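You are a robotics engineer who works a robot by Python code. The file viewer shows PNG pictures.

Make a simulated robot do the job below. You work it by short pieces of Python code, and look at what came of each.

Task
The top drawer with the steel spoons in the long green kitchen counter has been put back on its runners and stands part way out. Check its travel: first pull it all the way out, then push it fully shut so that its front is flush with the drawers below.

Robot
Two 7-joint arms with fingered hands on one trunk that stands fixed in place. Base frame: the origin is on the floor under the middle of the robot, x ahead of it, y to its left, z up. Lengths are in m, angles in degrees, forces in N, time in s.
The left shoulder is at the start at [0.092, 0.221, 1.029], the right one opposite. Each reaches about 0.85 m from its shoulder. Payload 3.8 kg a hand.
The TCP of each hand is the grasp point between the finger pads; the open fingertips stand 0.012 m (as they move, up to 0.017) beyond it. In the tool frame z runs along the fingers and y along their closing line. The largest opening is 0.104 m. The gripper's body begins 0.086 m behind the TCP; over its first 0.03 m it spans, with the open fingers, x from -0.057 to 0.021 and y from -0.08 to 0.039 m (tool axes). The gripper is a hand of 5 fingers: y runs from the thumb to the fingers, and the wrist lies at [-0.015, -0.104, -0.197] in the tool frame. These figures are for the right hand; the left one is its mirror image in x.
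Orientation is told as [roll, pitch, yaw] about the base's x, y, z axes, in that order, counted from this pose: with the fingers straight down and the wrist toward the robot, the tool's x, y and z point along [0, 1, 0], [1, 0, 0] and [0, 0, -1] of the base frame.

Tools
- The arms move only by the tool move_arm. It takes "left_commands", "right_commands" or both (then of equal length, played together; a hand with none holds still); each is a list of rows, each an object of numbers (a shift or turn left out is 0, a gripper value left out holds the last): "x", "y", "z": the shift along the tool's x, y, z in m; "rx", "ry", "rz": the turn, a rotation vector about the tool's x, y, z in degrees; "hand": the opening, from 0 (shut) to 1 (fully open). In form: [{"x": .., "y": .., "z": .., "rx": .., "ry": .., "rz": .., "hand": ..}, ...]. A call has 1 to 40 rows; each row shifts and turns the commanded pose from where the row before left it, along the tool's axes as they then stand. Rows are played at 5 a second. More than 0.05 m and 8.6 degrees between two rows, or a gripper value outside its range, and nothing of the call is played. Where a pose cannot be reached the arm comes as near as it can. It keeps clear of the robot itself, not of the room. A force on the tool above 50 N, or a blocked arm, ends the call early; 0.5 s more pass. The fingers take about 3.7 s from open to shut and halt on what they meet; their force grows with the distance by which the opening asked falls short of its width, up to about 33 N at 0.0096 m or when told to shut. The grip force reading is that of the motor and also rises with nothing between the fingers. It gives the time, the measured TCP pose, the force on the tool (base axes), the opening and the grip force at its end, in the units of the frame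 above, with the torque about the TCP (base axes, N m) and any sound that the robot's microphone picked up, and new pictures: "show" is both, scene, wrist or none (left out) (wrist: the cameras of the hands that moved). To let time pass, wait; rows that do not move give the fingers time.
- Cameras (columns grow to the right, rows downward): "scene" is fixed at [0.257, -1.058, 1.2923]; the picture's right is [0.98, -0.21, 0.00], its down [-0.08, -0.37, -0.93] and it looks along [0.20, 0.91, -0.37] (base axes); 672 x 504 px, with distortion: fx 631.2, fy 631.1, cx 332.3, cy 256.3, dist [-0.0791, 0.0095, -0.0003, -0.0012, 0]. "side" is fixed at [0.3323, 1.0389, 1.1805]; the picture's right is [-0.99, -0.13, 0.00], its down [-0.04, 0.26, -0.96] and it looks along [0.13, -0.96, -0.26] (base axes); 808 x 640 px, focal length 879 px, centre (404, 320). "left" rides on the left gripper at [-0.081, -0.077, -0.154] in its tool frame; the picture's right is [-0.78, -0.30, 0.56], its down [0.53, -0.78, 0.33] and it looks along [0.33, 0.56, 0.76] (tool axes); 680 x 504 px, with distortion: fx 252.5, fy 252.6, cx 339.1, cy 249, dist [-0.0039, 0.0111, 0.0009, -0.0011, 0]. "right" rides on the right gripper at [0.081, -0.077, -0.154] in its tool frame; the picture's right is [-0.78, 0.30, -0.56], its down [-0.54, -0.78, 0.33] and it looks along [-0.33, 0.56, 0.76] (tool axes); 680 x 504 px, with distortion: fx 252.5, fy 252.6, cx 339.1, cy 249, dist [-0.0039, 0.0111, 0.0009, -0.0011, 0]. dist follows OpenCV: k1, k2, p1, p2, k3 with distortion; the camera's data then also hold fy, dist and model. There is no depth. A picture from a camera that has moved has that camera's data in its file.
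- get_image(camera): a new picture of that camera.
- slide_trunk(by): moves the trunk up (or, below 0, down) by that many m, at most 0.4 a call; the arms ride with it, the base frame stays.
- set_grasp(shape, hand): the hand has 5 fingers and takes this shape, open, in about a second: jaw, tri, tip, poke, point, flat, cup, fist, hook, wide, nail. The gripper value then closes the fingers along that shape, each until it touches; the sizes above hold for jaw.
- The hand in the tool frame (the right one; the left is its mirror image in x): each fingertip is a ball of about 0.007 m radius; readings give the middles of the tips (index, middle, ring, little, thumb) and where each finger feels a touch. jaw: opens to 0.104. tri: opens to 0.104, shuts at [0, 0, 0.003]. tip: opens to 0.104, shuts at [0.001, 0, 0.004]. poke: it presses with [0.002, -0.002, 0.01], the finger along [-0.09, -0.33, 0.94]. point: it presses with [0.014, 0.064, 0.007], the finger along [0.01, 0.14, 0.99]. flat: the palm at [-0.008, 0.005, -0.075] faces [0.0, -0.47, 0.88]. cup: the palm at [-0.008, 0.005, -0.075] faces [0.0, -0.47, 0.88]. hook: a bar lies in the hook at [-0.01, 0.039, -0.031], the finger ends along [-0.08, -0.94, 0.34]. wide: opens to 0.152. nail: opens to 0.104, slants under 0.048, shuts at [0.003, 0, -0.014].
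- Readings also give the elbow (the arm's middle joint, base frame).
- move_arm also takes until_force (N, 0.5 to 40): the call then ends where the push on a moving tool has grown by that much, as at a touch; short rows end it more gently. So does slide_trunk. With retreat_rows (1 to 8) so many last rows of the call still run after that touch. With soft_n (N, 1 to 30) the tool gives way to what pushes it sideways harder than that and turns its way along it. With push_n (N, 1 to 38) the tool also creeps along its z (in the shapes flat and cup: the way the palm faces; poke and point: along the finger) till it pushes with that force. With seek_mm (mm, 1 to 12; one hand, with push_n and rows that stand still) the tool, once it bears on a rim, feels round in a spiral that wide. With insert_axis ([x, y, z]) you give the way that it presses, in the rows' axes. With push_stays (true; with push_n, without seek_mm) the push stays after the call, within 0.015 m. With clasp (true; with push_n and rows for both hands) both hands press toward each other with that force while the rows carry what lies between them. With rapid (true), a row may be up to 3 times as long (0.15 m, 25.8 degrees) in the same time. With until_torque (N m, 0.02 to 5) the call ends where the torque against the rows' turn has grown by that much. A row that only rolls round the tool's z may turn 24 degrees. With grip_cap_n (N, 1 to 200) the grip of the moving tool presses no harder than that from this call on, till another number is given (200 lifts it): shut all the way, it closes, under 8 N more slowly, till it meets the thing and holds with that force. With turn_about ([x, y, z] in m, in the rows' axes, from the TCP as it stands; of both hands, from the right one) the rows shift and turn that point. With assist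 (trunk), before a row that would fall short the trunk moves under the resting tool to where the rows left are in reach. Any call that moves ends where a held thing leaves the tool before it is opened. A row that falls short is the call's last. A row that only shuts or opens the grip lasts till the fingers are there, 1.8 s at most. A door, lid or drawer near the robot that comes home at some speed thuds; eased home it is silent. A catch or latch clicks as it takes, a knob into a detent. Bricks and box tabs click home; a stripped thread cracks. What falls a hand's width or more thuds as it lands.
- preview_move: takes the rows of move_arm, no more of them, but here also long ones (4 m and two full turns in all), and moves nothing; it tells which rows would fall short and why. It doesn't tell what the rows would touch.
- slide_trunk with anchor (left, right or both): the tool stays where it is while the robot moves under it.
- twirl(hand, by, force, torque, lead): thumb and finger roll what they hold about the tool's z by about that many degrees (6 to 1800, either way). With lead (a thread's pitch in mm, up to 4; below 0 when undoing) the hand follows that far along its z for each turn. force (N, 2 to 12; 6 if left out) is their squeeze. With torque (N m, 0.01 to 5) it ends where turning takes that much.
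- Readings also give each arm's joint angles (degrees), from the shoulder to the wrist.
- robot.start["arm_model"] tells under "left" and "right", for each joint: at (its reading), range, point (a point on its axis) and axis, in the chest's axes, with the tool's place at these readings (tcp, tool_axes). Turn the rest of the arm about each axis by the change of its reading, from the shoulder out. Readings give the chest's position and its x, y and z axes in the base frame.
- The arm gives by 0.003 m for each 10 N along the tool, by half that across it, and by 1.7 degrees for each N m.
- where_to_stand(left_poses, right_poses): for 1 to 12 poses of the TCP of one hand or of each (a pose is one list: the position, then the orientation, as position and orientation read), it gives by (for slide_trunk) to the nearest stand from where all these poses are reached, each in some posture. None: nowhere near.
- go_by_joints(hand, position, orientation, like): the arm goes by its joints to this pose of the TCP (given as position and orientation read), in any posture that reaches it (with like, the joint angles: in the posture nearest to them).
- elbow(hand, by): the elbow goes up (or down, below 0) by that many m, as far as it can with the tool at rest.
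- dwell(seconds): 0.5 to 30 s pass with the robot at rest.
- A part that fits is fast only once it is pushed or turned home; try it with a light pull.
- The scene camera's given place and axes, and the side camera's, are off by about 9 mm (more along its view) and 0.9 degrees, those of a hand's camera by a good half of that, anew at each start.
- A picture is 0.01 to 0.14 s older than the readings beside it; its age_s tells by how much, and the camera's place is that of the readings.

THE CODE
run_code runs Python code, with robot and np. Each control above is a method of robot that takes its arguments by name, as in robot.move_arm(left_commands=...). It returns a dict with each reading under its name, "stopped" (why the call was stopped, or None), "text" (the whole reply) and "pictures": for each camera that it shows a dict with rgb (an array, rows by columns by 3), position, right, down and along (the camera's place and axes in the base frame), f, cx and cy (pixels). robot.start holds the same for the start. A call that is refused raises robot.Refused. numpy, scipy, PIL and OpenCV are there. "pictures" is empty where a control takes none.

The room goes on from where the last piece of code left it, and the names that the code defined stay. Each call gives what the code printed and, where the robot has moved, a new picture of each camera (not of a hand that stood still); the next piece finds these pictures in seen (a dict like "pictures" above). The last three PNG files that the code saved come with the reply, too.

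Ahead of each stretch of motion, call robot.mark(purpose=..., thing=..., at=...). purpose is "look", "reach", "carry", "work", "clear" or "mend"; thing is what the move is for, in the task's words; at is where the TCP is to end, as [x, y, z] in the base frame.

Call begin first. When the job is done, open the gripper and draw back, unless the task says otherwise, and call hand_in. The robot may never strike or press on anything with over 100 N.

Request:
begin()

```text
The code runs in /workdir/runs/start0.
clock: 0.0
left_position: [0.5295, 0.208, 0.8766]
left_orientation: [0.1, 0.0, 0.0]
left_ft_force: [-0.7, 0.9, -0.6]
left_wrist_torque: [0.01, 0.02, -0.02]
left_opening: 0.1036
left_grip_force: 0.0
left_shape: jaw
left_fingertips: [[-0.0062, 0.0581, 0.0027], [0.0111, 0.0586, 0.0039], [0.028, 0.0606, 0.0001], [0.0423, 0.0568, -0.0195], [-0.0006, -0.0589, 0.003]]
left_joint angles: [47.6, 20.0, -8.0, 125.8, 20.8, -115.0, 19.7]
left_elbow: [0.2607, 0.3152, 0.8063]
right_position: [0.4294, -0.2822, 0.9358]
right_orientation: [0.0, 0.0, 0.0]
right_ft_force: [-0.1, -0.3, -0.4]
right_wrist_torque: [0.01, 0.0, 0.01]
right_opening: 0.1036
right_grip_force: 0.1
right_shape: jaw
right_fingertips: [[0.0058, 0.0575, 0.0029], [-0.0117, 0.0601, 0.0044], [-0.0279, 0.0585, -0.0001], [-0.0432, 0.0573, -0.0191], [0.0006, -0.0585, 0.0027]]
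right_joint angles: [20.0, 79.4, 23.4, 140.5, 76.2, -90.2, 45.4]
right_elbow: [0.1211, -0.5101, 0.9891]
trunk travel left (down, up): [-0.122, 0.334]
chest position: [0.0531, 0.0007, 1.0397]
chest axes: [[0.9578, 0.0, -0.2874], [0.0, 1.0, 0.0], [0.2874, 0.0, 0.9578]]
at 0 s; pictures: scene, right, left, side
```

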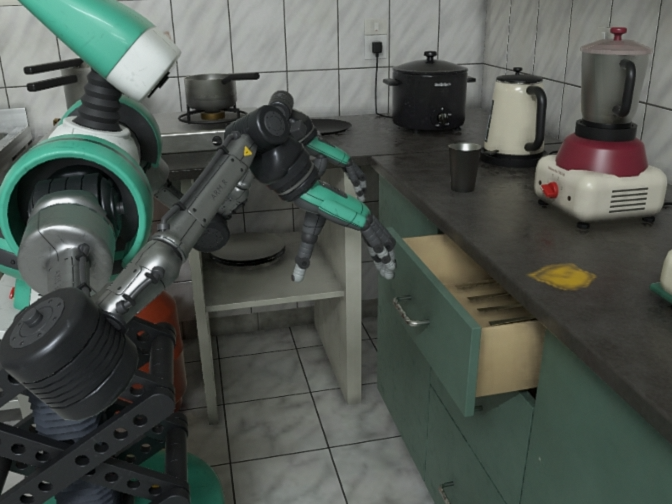

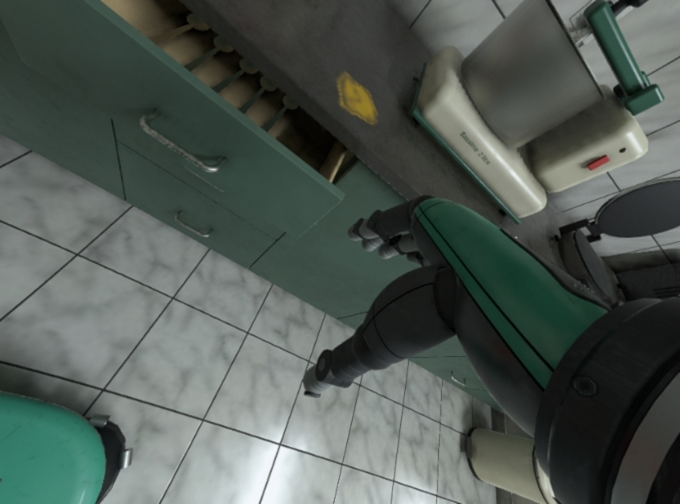

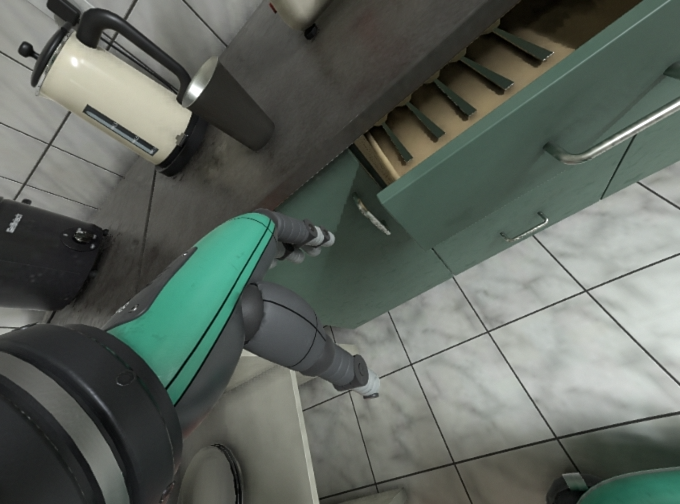

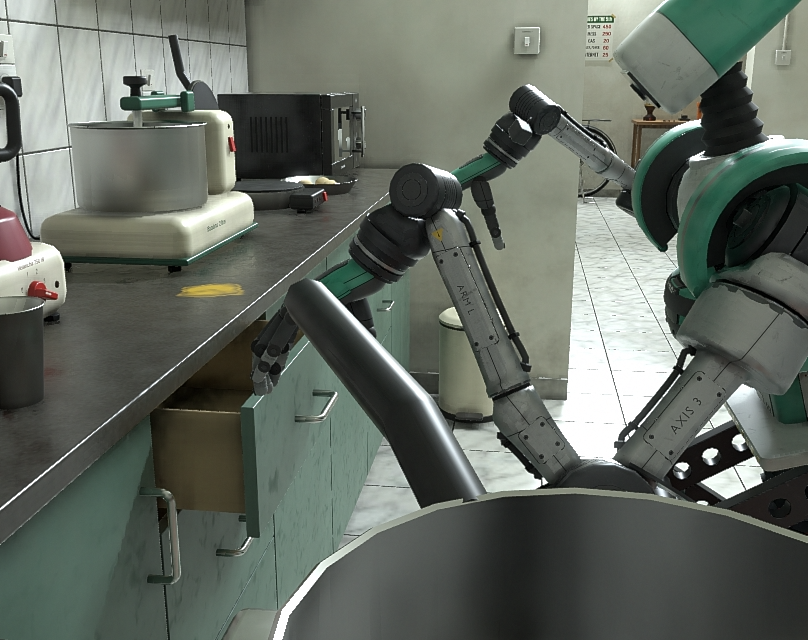

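```python
from PIL import Image
import cv2, json
S=robot.start
print(S.keys())
P=S['pictures']
for k,v in P.items():
    print(k,{a:b for a,b in v.items() if a!='rgb'})
    Image.fromarray(v['rgb']).save(f'{k}0.png')
print(S['arm_model'])
def crop(p,box,sc,name):
    im=Image.fromarray(p['rgb']).crop(box)
    im=im.resize((im.width*sc,im.height*sc),Image.BICUBIC); im.save(name)
crop(P['scene'],(360,210,560,440),4,'a.png')
crop(P['side'],(140,340,380,600),4,'b.png')
crop(P['right'],(100,70,360,280),4,'c.png')
```

```text
dict_keys(['stopped', 'text', 'clock', 'left_position', 'left_orientation', 'left_ft_force', 'left_wrist_torque', 'left_opening', 'left_grip_force', 'left_shape', 'left_fingertips', 'left_joint angles', 'left_elbow', 'right_position', 'right_orientation', 'right_ft_force', 'right_wrist_torque', 'right_opening', 'right_grip_force', 'right_shape', 'right_fingertips', 'right_joint angles', 'right_elbow', 'trunk travel left (down, up)', 'chest position', 'chest axes', 'pictures', 'arm_model'])
scene {'position': array([ 0.257 , -1.058 ,  1.2923]), 'right': array([ 0.9768, -0.2142,  0.    ]), 'down': array([-0.0803, -0.3661, -0.9271]), 'along': array([ 0.1986,  0.9056, -0.3748]), 'f': 631.2, 'cx': 332.3, 'cy': 256.3, 'fy': 631.1, 'dist': array([-0.0791,  0.0095, -0.0003, -0.0012,  0.    ]), 'model': 'radial', 'age_s': 0.043}
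right {'position': array([ 0.354 , -0.2012,  1.0898]), 'right': array([ 0.2975, -0.7759,  0.5562]), 'down': array([-0.777 , -0.5353, -0.3313]), 'along': array([ 0.5548, -0.3336, -0.7622]), 'f': 252.5, 'cx': 339.1, 'cy': 249.0, 'fy': 252.6, 'dist': array([-0.0039,  0.0111,  0.0009, -0.0011,  0.    ]), 'model': 'radial', 'age_s': 0.02}
left {'position': array([0.4535, 0.1273, 1.0334]), 'right': array([-0.2952, -0.7766, -0.5566]), 'down': array([-0.777 ,  0.5341, -0.3331]), 'along': array([ 0.556 ,  0.3342, -0.7611]), 'f': 252.5, 'cx': 339.1, 'cy': 249.0, 'fy': 252.6, 'dist': array([-0.0039,  0.0111,  0.0009, -0.0011,  0.    ]), 'model': 'radial', 'age_s': 0.021}
side {'position': array([0.3323, 1.0389, 1.1805]), 'right': array([-0.991 , -0.1339,  0.    ]), 'down': array([-0.0352,  0.2606, -0.9648]), 'along': array([ 0.1292, -0.9561, -0.263 ]), 'f': 879.2, 'cx': 404.0, 'cy': 320.0, 'age_s': 0.023}
{'left': {'at': [47.64, 20.0, -7.98, 125.78, 20.84, -115.05, 19.73], 'range': [[-66.0, 170.0], [-23.0, 147.0], [-147.0, 147.0], [2.0, 144.0], [-164.0, 164.0], [-115.0, 115.0], [-172.0, 172.0]], 'point': [[0.0396, 0.1521, 0.0002], [0.0396, 0.2211, 0.0002], [0.1005, 0.2511, -0.0553], [0.2632, 0.3172, -0.1639], [0.3092, 0.291, -0.0686], [0.3457, 0.2228, 0.1406], [0.39, 0.2228, 0.108]], 'axis': [[0.0, -1.0, 0.0], [0.6736, 0.0, 0.7391], [-0.6946, -0.342, 0.633], [0.1568, -0.9306, -0.3307], [-0.1635, 0.3058, -0.938], [-0.1999, -0.9413, -0.272], [-0.806, 0.0001, 0.5919]], 'slides': [False, False, False, False, False, False, False], 'tcp': [0.5024, 0.2078, -0.0183], 'tool_axes': [[0.0001, 1.0, 0.0], [0.9578, -0.0001, 0.2874], [0.2874, 0.0, -0.9578]]}, 'right': {'at': [20.04, 79.35, 23.42, 140.51, 76.16, -90.16, 45.36], 'range': [[-66.0, 170.0], [-23.0, 147.0], [-147.0, 147.0], [2.0, 144.0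], [-164.0, 164.0], [-115.0, 115.0], [-172.0, 172.0]], 'point': [[0.0396, -0.152, 0.0002], [0.0396, -0.2211, 0.0002], [0.0452, -0.3072, -0.015], [0.0797, -0.5102, -0.0303], [0.1409, -0.4557, 0.0415], [0.2333, -0.2969, 0.1681], [0.2776, -0.2969, 0.1355]], 'axis': [[0.0, -1.0, 0.0], [-0.9393, 0.0, -0.343], [0.0634, -0.9828, -0.1735], [-0.6827, -0.1695, 0.7108], [0.414, 0.7118, 0.5674], [0.4214, -0.7024, 0.5737], [0.8057, -0.0004, -0.5923]], 'slides': [False, False, False, False, False, False, False], 'tcp': [0.3899, -0.282, 0.0091], 'tool_axes': [[0.0001, 1.0, -0.0005], [0.9579, 0.0001, 0.2871], [0.2871, -0.0005, -0.9579]]}}
at 0 s; pictures: a.png, b.png, c.png
```

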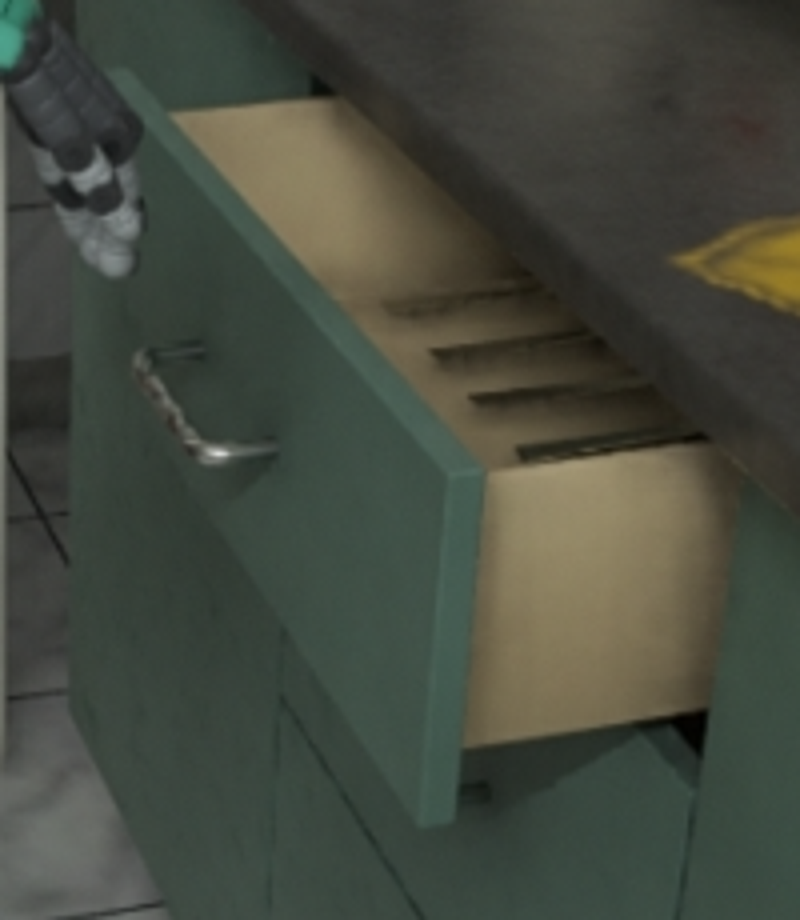

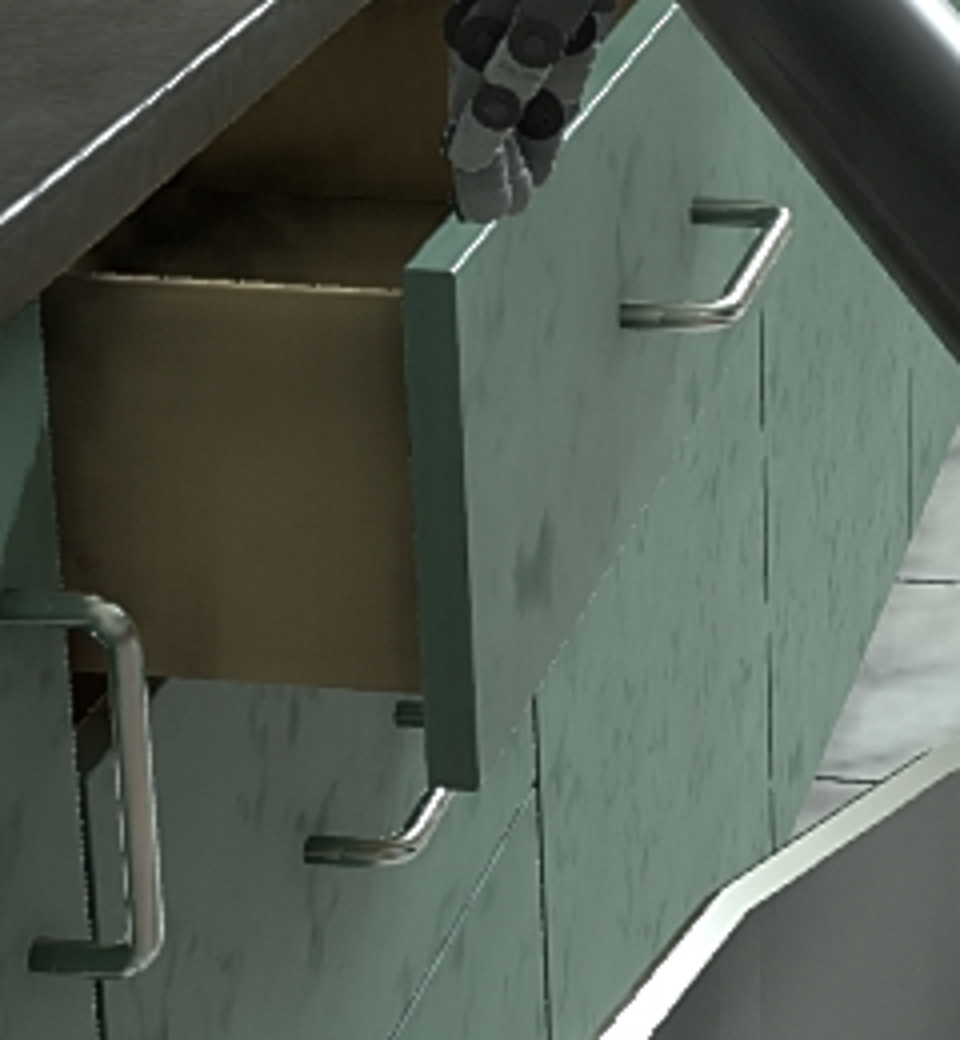

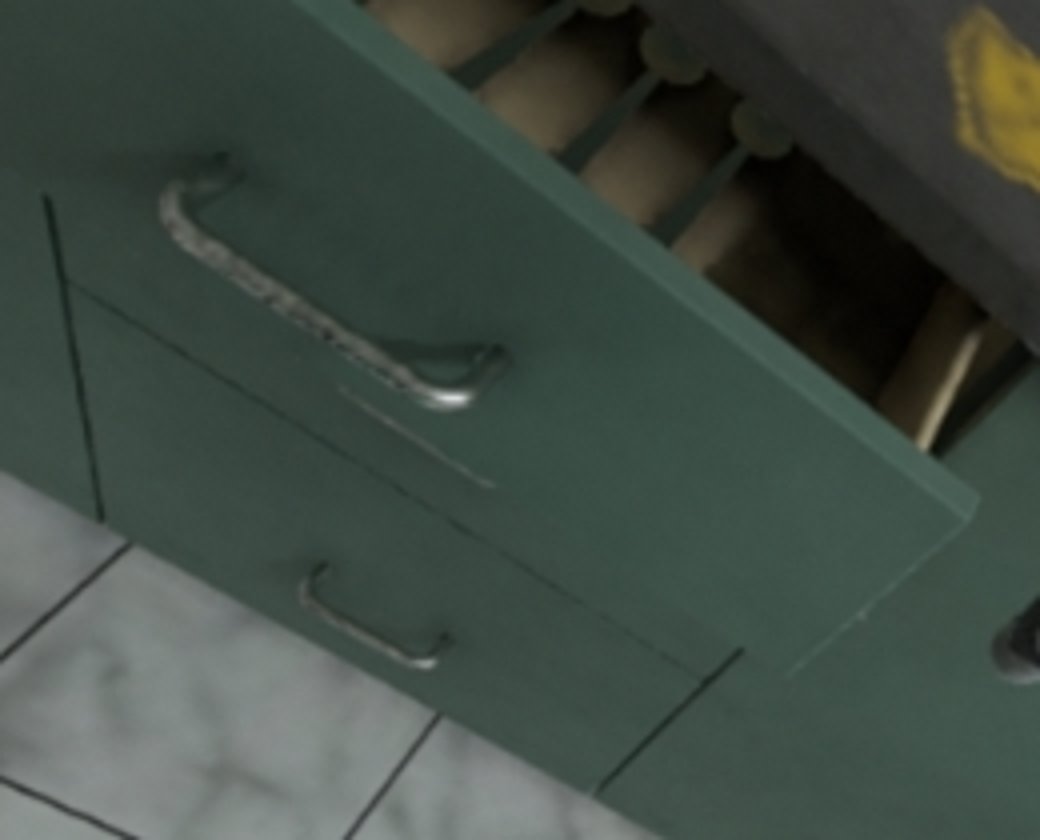

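```python
crop(P['left'],(340,0,680,290),3,'a.png')
def Kd(p):
    K=np.array([[p['f'],0,p['cx']],[0,p.get('fy',p['f']),p['cy']],[0,0,1.]])
    d=np.array(p.get('dist',np.zeros(5)),float)
    return K,d
def ray(p,uv):
    K,d=Kd(p)
    n=cv2.undistortPoints(np.array([[uv]],float),K,d)[0,0]
    v=n[0]*np.array(p['right'])+n[1]*np.array(p['down'])+np.array(p['along'])
    return np.array(p['position']),v/np.linalg.norm(v)
def proj(p,X):
    K,d=Kd(p)
    R=np.array([p['right'],p['down'],p['along']])
    Xc=(np.atleast_2d(X)-p['position'])@R.T
    return cv2.projectPoints(Xc.astype(float),np.zeros(3),np.zeros(3),K,d)[0][:,0]
def tri(obs):
    A=np.zeros((3,3));b=np.zeros(3)
    rs=[ray(p,uv) for p,uv in obs]
    for o,v in rs:
        M=np.eye(3)-np.outer(v,v);A+=M;b+=M@o
    X=np.linalg.solve(A,b)
    return X.round(4),[round(float(np.linalg.norm(np.cross(X-o,v))),4) for o,v in rs]
sc=lambda x,y:(P['scene'],(360+x/4-.5,210+y/4-.5))
sd=lambda x,y:(P['side'],(140+x/4-.5,340+y/4-.5))
rt=lambda x,y:(P['right'],(100+x/4-.5,70+y/4-.5))
lf=lambda x,y:(P['left'],(x,y))
print('handle left foot',tri([sc(203,350),sd(622,316),rt(228,165),lf(549,148)]))
print('handle right foot',tri([sc(275,447),sd(693,212),rt(497,355)]))
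print('handle left corner',tri([sc(140,357),sd(728,318),rt(168,200),lf(572,161)]))
print('handle right corner',tri([sc(203,455),sd(787,213),rt(452,405)]))
print('front top right outer',tri([sc(447,474),rt(968,519)]))
print('front top left outer',tri([sc(110,72),sd(455,272),lf(381,200)]))
print('front bottom right outer',tri([sc(420,825),rt(790,675)]))
print('front bottom left outer',tri([sd(478,790),lf(428,250)]))
```

```text
handle left foot (array([ 0.625 , -0.0162,  0.7509]), [0.019, 0.005, 0.0071, 0.0104])
handle right foot (array([ 0.6262, -0.1196,  0.7538]), [0.0155, 0.0071, 0.0084])
handle left corner (array([ 0.5937, -0.0171,  0.7531]), [0.017, 0.0095, 0.0053, 0.0078])
handle right corner (array([ 0.5927, -0.1206,  0.7552]), [0.0144, 0.0078, 0.0067])
front top right outer (array([ 0.6319, -0.2904,  0.833 ]), [0.0098, 0.0098])
front top left outer (array([0.6283, 0.1531, 0.8359]), [0.0172, 0.0095, 0.0078])
front bottom right outer (array([ 0.6322, -0.2918,  0.6757]), [0.011, 0.011])
front bottom left outer (array([0.623 , 0.1509, 0.6692]), [0.0009, 0.0009])
at 0 s; pictures: a.png
```

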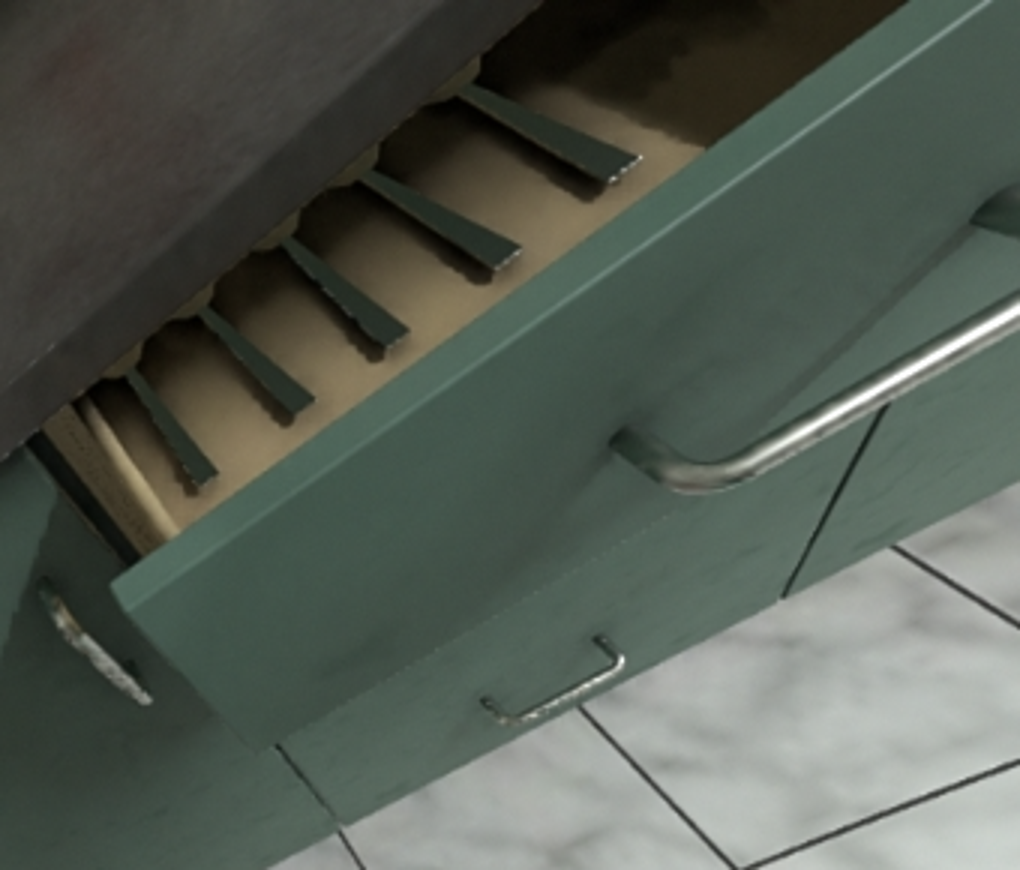

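```python
from scipy.spatial.transform import Rotation as Ro
R0=np.array([[0,1,0],[1,0,0],[0,0,-1.]]).T
def Rof(o): return Ro.from_euler('xyz',o,degrees=True).as_matrix()@R0
def oof(R): return Ro.from_matrix(R@R0.T).as_euler('xyz',degrees=True)
def tips(r,h):
    return np.array(r[h+'_position'])+np.array(r[h+'_fingertips'])@Rof(r[h+'_orientation']).T
def crop(p,box,sc,name,pts=None):
    im=Image.fromarray(p['rgb']).crop(box)
    im=np.array(im.resize((im.width*sc,im.height*sc),Image.BICUBIC))
    if pts is not None:
        for u,v in proj(p,pts):
            cv2.circle(im,(int((u+.5-box[0])*sc),int((v+.5-box[1])*sc)),3,(255,0,0),-1)
    Image.fromarray(im).save(name)
T=np.vstack([tips(S,'left'),tips(S,'right')])
print(T)
crop(P['scene'],(260,150,420,300),6,'a.png',T)
crop(P['side'],(230,170,530,420),4,'b.png',T)
crop(P['right'],(260,170,460,420),4,'c.png',T[5:])
```

```text
[[ 0.5876      0.20180472  0.87388918]
 [ 0.5881      0.21910679  0.87271938]
 [ 0.5901      0.23600013  0.87654887]
 [ 0.5863      0.2502659   0.8961738 ]
 [ 0.4706      0.20740524  0.87359896]
 [ 0.4869     -0.2764      0.9329    ]
 [ 0.4895     -0.2939      0.9314    ]
 [ 0.4879     -0.3101      0.9359    ]
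 [ 0.4867     -0.3254      0.9549    ]
 [ 0.3709     -0.2816      0.9331    ]]
at 0 s; pictures: a.png, b.png, c.png
```

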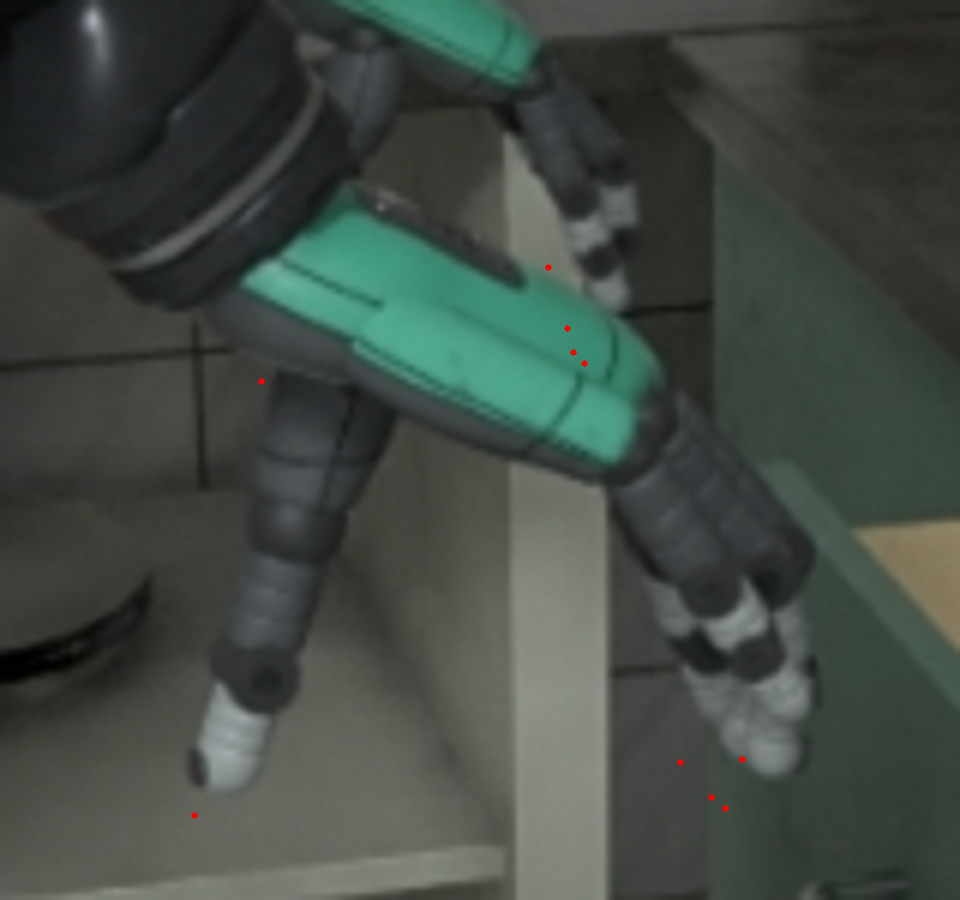

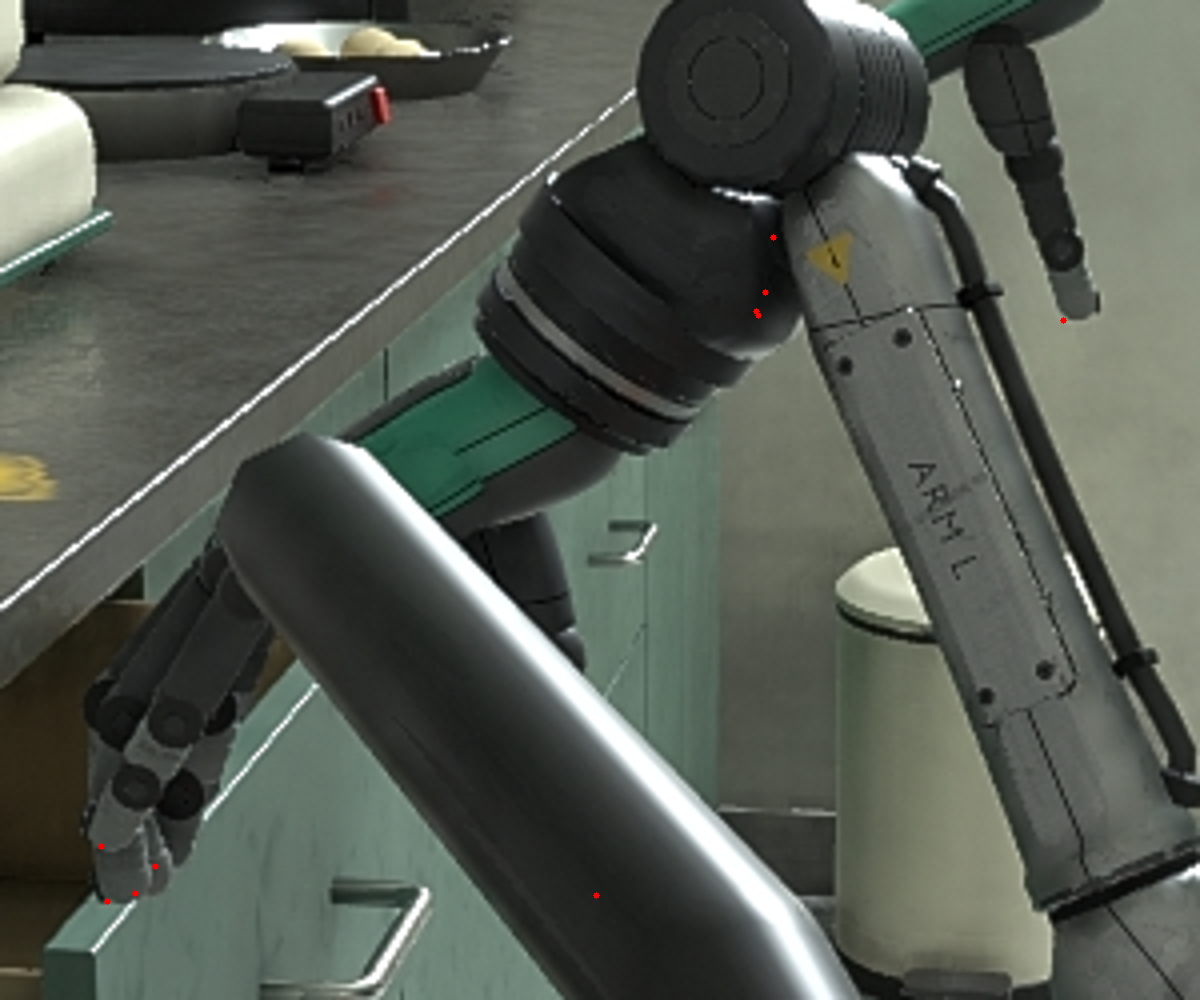

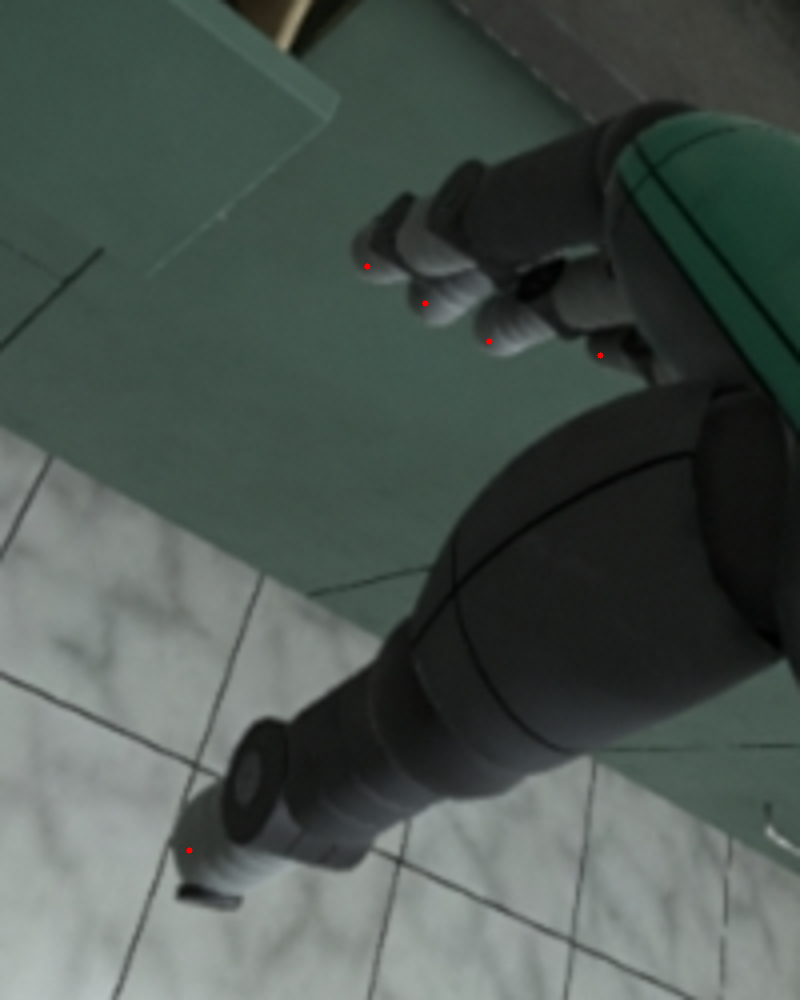

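```python
from scipy.optimize import least_squares
def adj(p,d):
    q=dict(p); R=np.array([p['right'],p['down'],p['along']]).T
    R2=R@Ro.from_rotvec(d[3:]).as_matrix()
    q['position']=np.array(p['position'])+R@d[:3]; q['right'],q['down'],q['along']=R2.T
    return q
u=lambda x0,y0,s,x,y:(x0+x/s-.5,y0+y/s-.5)
sc=lambda x,y:('scene',u(360,210,4,x,y)); sd=lambda x,y:('side',u(140,340,4,x,y))
rt=lambda x,y:('right',u(100,70,4,x,y)); lf=lambda x,y:('left',u(340,0,3,x,y))
pts={
'hLf':[sc(203,350),sd(622,316),rt(228,165),lf(622,438)],
'hRf':[sc(275,447),sd(693,212),rt(497,355),lf(985,208)],
'hLc':[sc(142,358),sd(728,316),rt(172,200),lf(695,476)],
'hRc':[sc(205,454),sd(783,214),rt(450,399)],
'TRo':[sc(447,474),rt(968,519)],
'TRi':[sc(484,470),rt(980,497)],
'TLo':[sc(110,72),sd(455,272),lf(128,611)],
'TLi':[sc(132,69),sd(405,268),lf(110,584)],
'BRo':[sc(420,825),rt(790,675)],
'BLo':[sd(478,790),lf(258,752)],
'h3Lf':[rt(322,567),lf(487,702)],
'h3Rf':[rt(447,638),lf(598,638)],
'h3Lc':[rt(305,594),lf(505,721)],
'h3Rc':[rt(428,663),lf(622,662)],
'bL':[rt(102,522),lf(340,828)],
'bR':[rt(592,796),lf(783,598)],
}
known=[('scene',u(260,150,6,228,766),T[9]),('scene',u(260,150,6,775,748),T[7]),('scene',u(260,150,6,787,698),T[8]),
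('side',u(230,170,4,1077,300),T[9]),('side',u(230,170,4,113,828),T[3]),('side',u(230,170,4,120,878),T[2]),
('right',u(260,170,4,378,257),T[5]),('right',u(260,170,4,436,298),T[6]),('right',u(260,170,4,501,328),T[7]),('right',u(260,170,4,205,855),T[9])]
cams=['scene','side','right','left']; names=list(pts)
X0=np.array([tri([(P[c],uv) for c,uv in pts[n]])[0] for n in names])
def res(x):
    D=x[:24].reshape(4,6);X=x[24:].reshape(-1,3)
    Q={c:adj(P[c],D[i]) for i,c in enumerate(cams)}
    r=[]
    for i,n in enumerate(names):
        for c,uv in pts[n]: r+=list((proj(Q[c],X[i])[0]-uv)/0.8)
    for c,uv,Xk in known: r+=list((proj(Q[c],Xk)[0]-uv)/1.5)
    for i,c in enumerate(cams):
        k=1 if i<2 else .55
        r+=list(D[i,:3]/(0.007*k))+list(D[i,3:]/np.radians(.7*k))
    g=lambda n:X[names.index(n)]
    r+=[(g('hLf')[2]-g('hRf')[2])/.001,(g('TRo')[2]-g('TLo')[2])/.001,(g('TRo')[0]-g('BRo')[0])/.001,(g('TLo')[0]-g('BLo')[0])/.001]
    return np.array(r)
s=least_squares(res,np.r_[np.zeros(24),X0.ravel()],loss='soft_l1')
D=s.x[:24].reshape(4,6);X=s.x[24:].reshape(-1,3)
DD=dict(zip(cams,D))
print(np.c_[D[:,:3]*1000,np.degrees(D[:,3:])].round(2)); print(np.abs(s.fun).max(),s.cost)
for n,x in zip(names,X): print(n,x.round(4))
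Q={c:adj(P[c],DD[c]) for c in cams}
def onplane(p,uv,ax,val):
    o,v=ray(p,uv); return o+v*(val-o[ax])/v[ax]
print('2nd handle left foot',onplane(Q['side'],sd(306,850)[1],1,X[0][1]))
print('2nd drawer top-left',onplane(Q['side'],sd(88,772)[1],1,X[6][1]))
print('2nd drawer top-right',onplane(Q['scene'],sc(694,790)[1],1,X[4][1]))
```

```text
[[-0.3  -1.31  4.16 -0.98 -0.61  0.72]
 [-1.47  1.35  2.03 -0.25 -0.14 -0.05]
 [-3.08  2.42  2.41  0.29  0.23  0.06]
 [-0.12 -4.55 -5.96 -0.74  0.26  0.02]]
4.285968643896325 16.56197859160927
hLf [ 0.624  -0.0191  0.7418]
hRf [ 0.6243 -0.1189  0.7419]
hLc [ 0.5942 -0.0211  0.744 ]
hRc [ 0.5922 -0.1185  0.7435]
TRo [ 0.6263 -0.291   0.823 ]
TRi [ 0.6403 -0.292   0.8229]
TLo [0.6255 0.152  0.8231]
TLi [0.6393 0.1528 0.8241]
BRo [ 0.6265 -0.2929  0.6633]
BLo [0.6258 0.1519 0.6628]
h3Lf [ 0.7382 -0.0175  0.2538]
h3Rf [ 0.7407 -0.1184  0.2536]
h3Lc [ 0.7165 -0.0197  0.245 ]
h3Rc [ 0.7128 -0.1187  0.2523]
bL [0.7486 0.1614 0.0896]
bR [ 0.7426 -0.2945  0.1055]
2nd handle left foot [ 0.74591522 -0.01912277  0.5346301 ]
2nd drawer top-left [0.74484893 0.15197076 0.65945335]
2nd drawer top-right [ 0.74965547 -0.29099097  0.65648457]
at 0 s; pictures: none, as the robot has not moved
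```

```python
# worktop front top edge: line seen in side and scene cameras
def plane(p,a,b):
    o,v=ray(p,a);_,w=ray(p,b);n=np.cross(v,w);n/=np.linalg.norm(n);return n,n@o
n1,d1=plane(Q['side'],u(140,340,4,2,220),u(230,170,4,630,95))
for z in (0.85,0.86,0.87):
    print(z,onplane(Q['side'],u(140,340,4,2,220),2,z).round(3),onplane(Q['side'],u(230,170,4,630,95),2,z).round(3),onplane(Q['scene'],u(260,150,6,668,42),2,z).round(3),onplane(Q['scene'],(660,200),2,z).round(3))
def rows_to(p0,R0_,p1,R1,n,hand=None):
    out=[];rv=Ro.from_matrix(R0_.T@R1).as_rotvec();Rp=R0_;dp=(np.array(p1)-np.array(p0))/n
    for i in range(n):
        s_=Rp.T@dp;r_=np.degrees(rv/n)
        row=dict(x=s_[0],y=s_[1],z=s_[2],rx=r_[0],ry=r_[1],rz=r_[2]);row={k:float(v) for k,v in row.items()}
        if hand is not None: row['hand']=hand
        out.append(row);Rp=Rp@Ro.from_rotvec(rv/n).as_matrix()
    return out
p0=np.array(S['right_position']);Rs=Rof(S['right_orientation'])
for pit in (-20,-30,-40,-55):
    R1=Rof([0,pit,0]);g=np.array([0.592,-0.06,0.743])
    rows=rows_to(p0,Rs,g,R1,4)+rows_to(g,R1,g+[-.33,0,0],R1,11)+rows_to(g+[-.33,0,0],R1,g+[.125,0,0],R1,8)
    r=robot.preview_move(right_commands=rows)
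    print(pit,R1[:,2].round(2),r['text'])
```

```text
0.85 [0.735 0.198 0.85 ] [ 0.733 -1.499  0.85 ] [0.729 0.654 0.85 ] [1.262 0.104 0.85 ]
0.86 [0.723 0.224 0.86 ] [ 0.721 -1.422  0.86 ] [0.718 0.615 0.86 ] [1.239 0.078 0.86 ]
0.87 [0.711 0.249 0.87 ] [ 0.709 -1.345  0.87 ] [0.707 0.576 0.87 ] [1.217 0.052 0.87 ]
-20 [ 0.34  0.   -0.94] right hand would fall short: row 11, 12, 13, 14, 15, 16, 17, 18 (row 11: joint 4 at its end (1 is at the shoulder); short by 0.027 m and 0.0 degrees; another posture of the arm reaches the last pose; with assist the robot looks for a place from which the rows are in reach)
right fingertips at the last pose, as now bent (base frame): [[0.772, -0.054, 0.76], [0.774, -0.071, 0.76], [0.772, -0.088, 0.763], [0.764, -0.103, 0.781], [0.662, -0.06, 0.721]]
-30 [ 0.5   0.   -0.87] right hand would fall short: row 11, 12, 13, 14, 15, 16, 17 (row 11: joint 4 at its end (1 is at the shoulder); short by 0.015 m and 0.0 degrees; another posture of the arm reaches the last pose; with assist the robot looks for a place from which the rows are in reach)
right fingertips at the last pose, as now bent (base frame): [[0.769, -0.054, 0.77], [0.77, -0.071, 0.77], [0.768, -0.088, 0.773], [0.757, -0.103, 0.789], [0.667, -0.06, 0.712]]
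-40 [ 0.64  0.   -0.77] right hand would fall short: row 1, 2, 4, 5, 6, 7, 8, 9, 10, 11, 12, 13, 14, 15, 16, 17, 18, 19, 20, 21, 22, 23 (row 1: joint 4 at its end (1 is at the shoulder); short by 0.02 m and 3.0 degrees; another posture of the arm reaches the last pose; with assist the robot looks for a place from which the rows are in reach)
right fingertips at the last pose, as now bent (base frame): [[0.764, -0.054, 0.778], [0.765, -0.071, 0.778], [0.763, -0.088, 0.781], [0.749, -0.103, 0.794], [0.673, -0.06, 0.704]]
-55 [ 0.82  0.   -0.57] right hand would fall short: row 1, 2, 3, 4, 5, 6, 7, 8, 9, 10, 11, 12, 13, 14, 15, 16, 17, 18, 19, 20, 21, 22, 23 (row 1: joint 4 at its end (1 is at the shoulder); short by 0.05 m and 8.0 degrees; another posture of the arm reaches the last pose; with assist the robot looks for a place from which the rows are in reach)
right fingertips at the last pose, as now bent (base frame): [[0.753, -0.054, 0.789], [0.754, -0.071, 0.789], [0.751, -0.088, 0.792], [0.734, -0.103, 0.801], [0.685, -0.06, 0.694]]
at 0 s; pictures: scene, side
```

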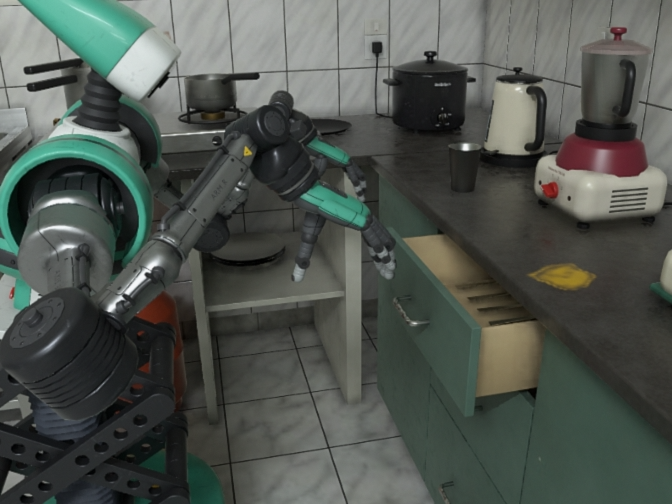

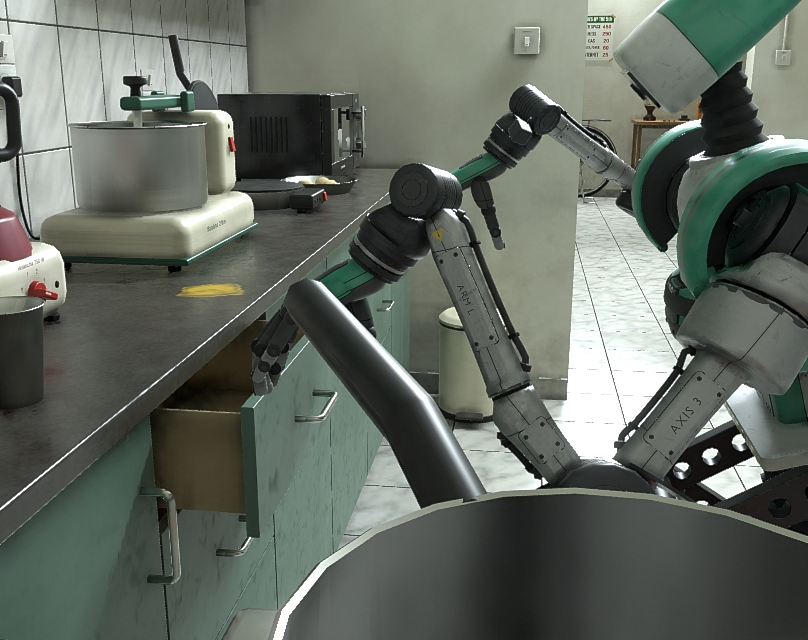

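```python
for pit in (-15,-25,-35):
  for xm in (0.36,0.32,0.28,0.24):
    r=robot.where_to_stand(right_poses=[[x,-0.06,0.743,0,pit,0] for x in (xm,xm+.05,0.45,0.592,0.72)])
    print(pit,xm,r['text'])
# wall behind the worktop
print(onplane(Q['scene'],(672,170),2,0.86),onplane(Q['side'],(20,240),2,0.86))
crop(P['scene'],(0,250,260,504),4,'a.png',np.array([[x,0,z] for x in (0,0.05,.1,.15,.2) for z in (.66,.74,.82,.9)]))
```

```text
-15 0.36 by: 0.1
-15 0.32 by: 0.1
-15 0.28 by: 0.1
-15 0.24 by: 0.1
-25 0.36 by: 0.1
-25 0.32 by: 0.1
-25 0.28 by: 0.1
-25 0.24 by: None
-35 0.36 by: 0.1
-35 0.32 by: 0.1
-35 0.28 by: None
-35 0.24 by: None
[1.44248365 0.2881518  0.86      ] [ 1.34076626 -0.59335174  0.86      ]
at 0 s; pictures: scene, side, a.png
```

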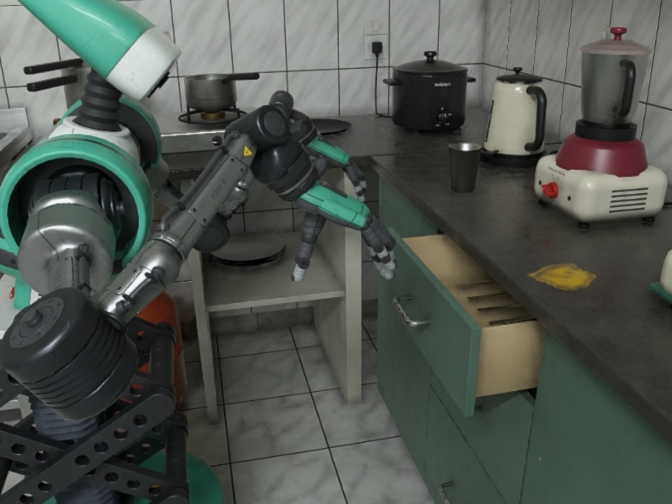

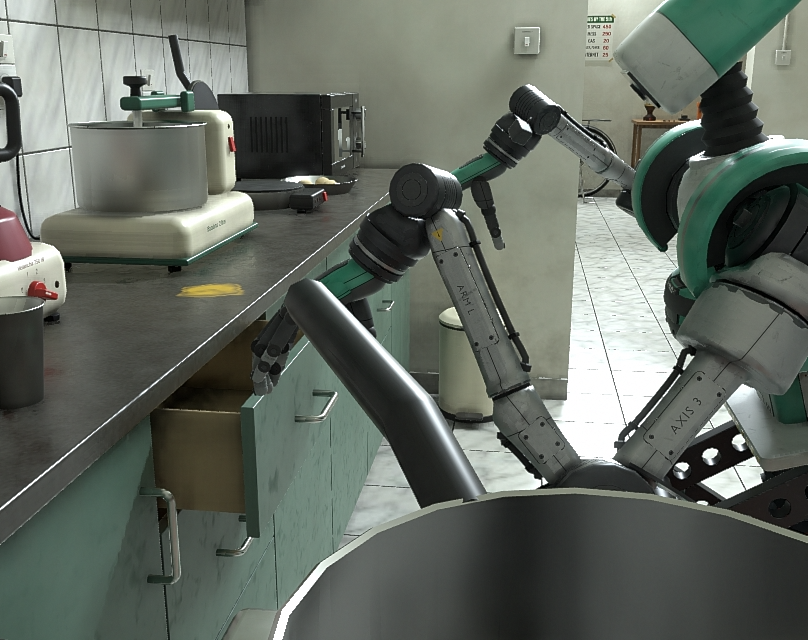

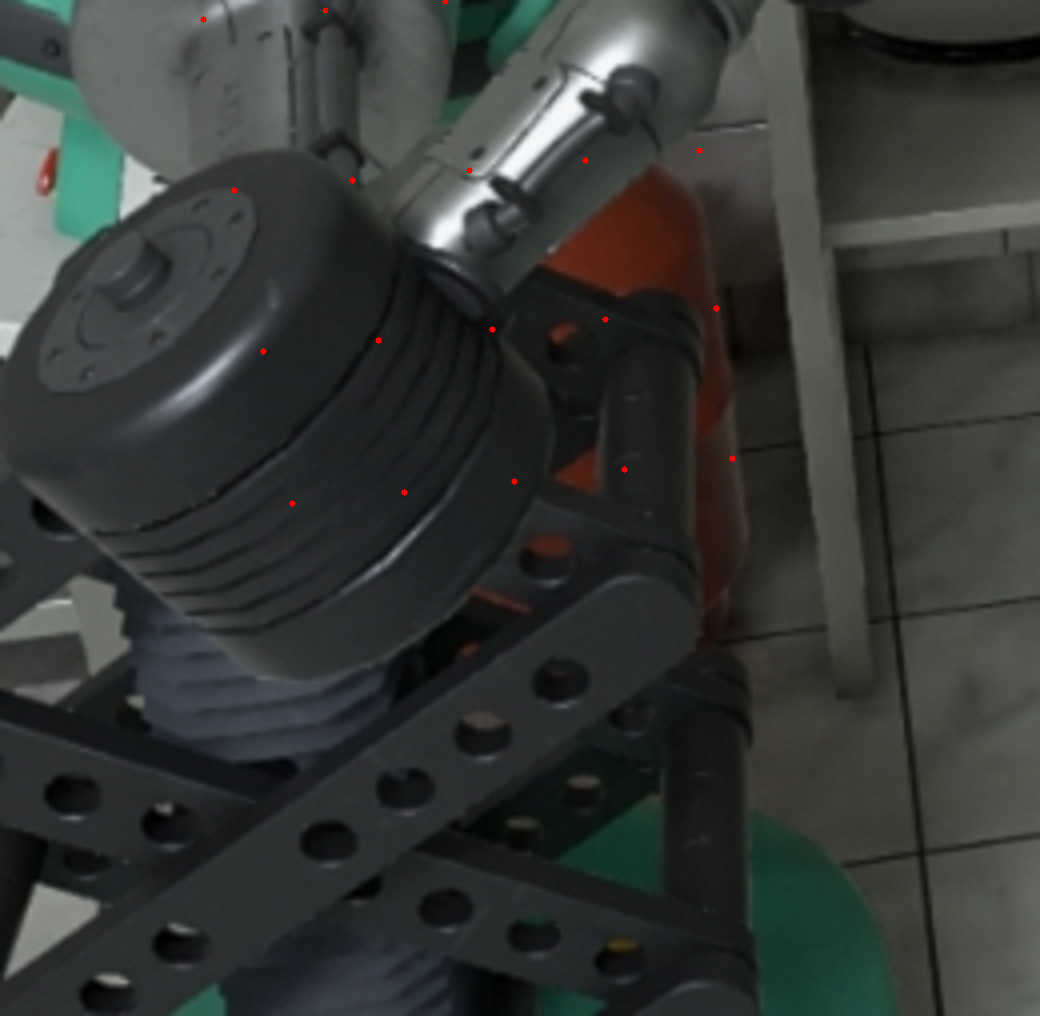

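```python
def rows_path(p0,R0_,poses,hand=None):
    out=[];pp=np.array(p0,float);Rp=R0_
    for p,R in poses:
        s_=Rp.T@(np.array(p)-pp);r_=np.degrees(Ro.from_matrix(Rp.T@R).as_rotvec())
        row={k:float(v) for k,v in zip(('x','y','z','rx','ry','rz'),np.r_[s_,r_])}
        if hand is not None: row['hand']=hand
        out.append(row);pp=np.array(p,float);Rp=R
    return out
def ease(p0,R0_,p1,R1,n):
    rv=Ro.from_matrix(R0_.T@R1).as_rotvec();o=[]
    for i in range(1,n+1):
        t=i/n;s_=t*t*(3-2*t)
        o.append((np.array(p0)+(np.array(p1)-np.array(p0))*s_,R0_@Ro.from_rotvec(rv*s_).as_matrix()))
    return o
def pose(r): return np.array(r['right_position']),Rof(r['right_orientation'])
Rg=Rof([0,-35,0]);g=np.array([0.592,-0.056,0.743]);pre=g-0.055*Rg[:,2]
robot.mark(purpose='reach',thing='handle of the top drawer',at=[float(v) for v in pre])
r=robot.slide_trunk(by=0.1,anchor='right');print(r['text'])
p,R=pose(r)
rows=rows_path(p,R,ease(p,R,pre,Rg,15),hand=0.3)
pv=robot.preview_move(right_commands=rows+rows_to(pre,Rg,g,Rg,1)+rows_to(g,Rg,g+[-.3,0,0],Rg,15)+rows_to(g+[-.3,0,0],Rg,g+[.13,0,0],Rg,8))
print(pv['text'])
```

```text
clock: 2.2
left_position: [0.5296, 0.2076, 0.9753]
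left_orientation: [-0.1, 0.3, 0.0]
left_ft_force: [-0.2, -0.1, 0.0]
left_wrist_torque: [0.01, -0.01, 0.01]
left_opening: 0.1036
left_grip_force: 0.1
left_shape: jaw
left_fingertips: [[-0.0062, 0.0581, 0.0027], [0.0111, 0.0586, 0.0039], [0.028, 0.0606, 0.0001], [0.0423, 0.0568, -0.0195], [-0.0006, -0.0589, 0.003]]
left_joint angles: [41.7, 20.6, -10.7, 117.1, 20.7, -108.4, 19.3]
left_elbow: [0.2266, 0.3229, 0.9287]
right_position: [0.4299, -0.2823, 0.9344]
right_orientation: [0.0, 0.1, 0.0]
right_ft_force: [-0.4, -0.3, 0.2]
right_wrist_torque: [-0.01, 0.0, 0.01]
right_opening: 0.1036
right_grip_force: 0.1
right_shape: jaw
right_fingertips: [[0.0058, 0.0575, 0.0029], [-0.0117, 0.0601, 0.0044], [-0.0279, 0.0585, -0.0001], [-0.0432, 0.0573, -0.0191], [0.0006, -0.0585, 0.0027]]
right_joint angles: [5.9, 73.6, 4.7, 136.8, 54.4, -76.6, 44.7]
right_elbow: [0.0809, -0.5048, 1.0634]
trunk travel left (down, up): [-0.222, 0.234]
chest position: [0.0128, -0.0005, 1.1489]
chest axes: [[0.9894, 0.0, -0.145], [0.0, 1.0, 0.0001], [0.145, -0.0001, 0.9894]]
every row is in reach
right fingertips at the last pose, as now bent (base frame): [[0.77, -0.05, 0.776], [0.772, -0.067, 0.776], [0.77, -0.084, 0.779], [0.757, -0.099, 0.794], [0.674, -0.056, 0.71]]
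at 2 s; pictures: scene, left, side
```

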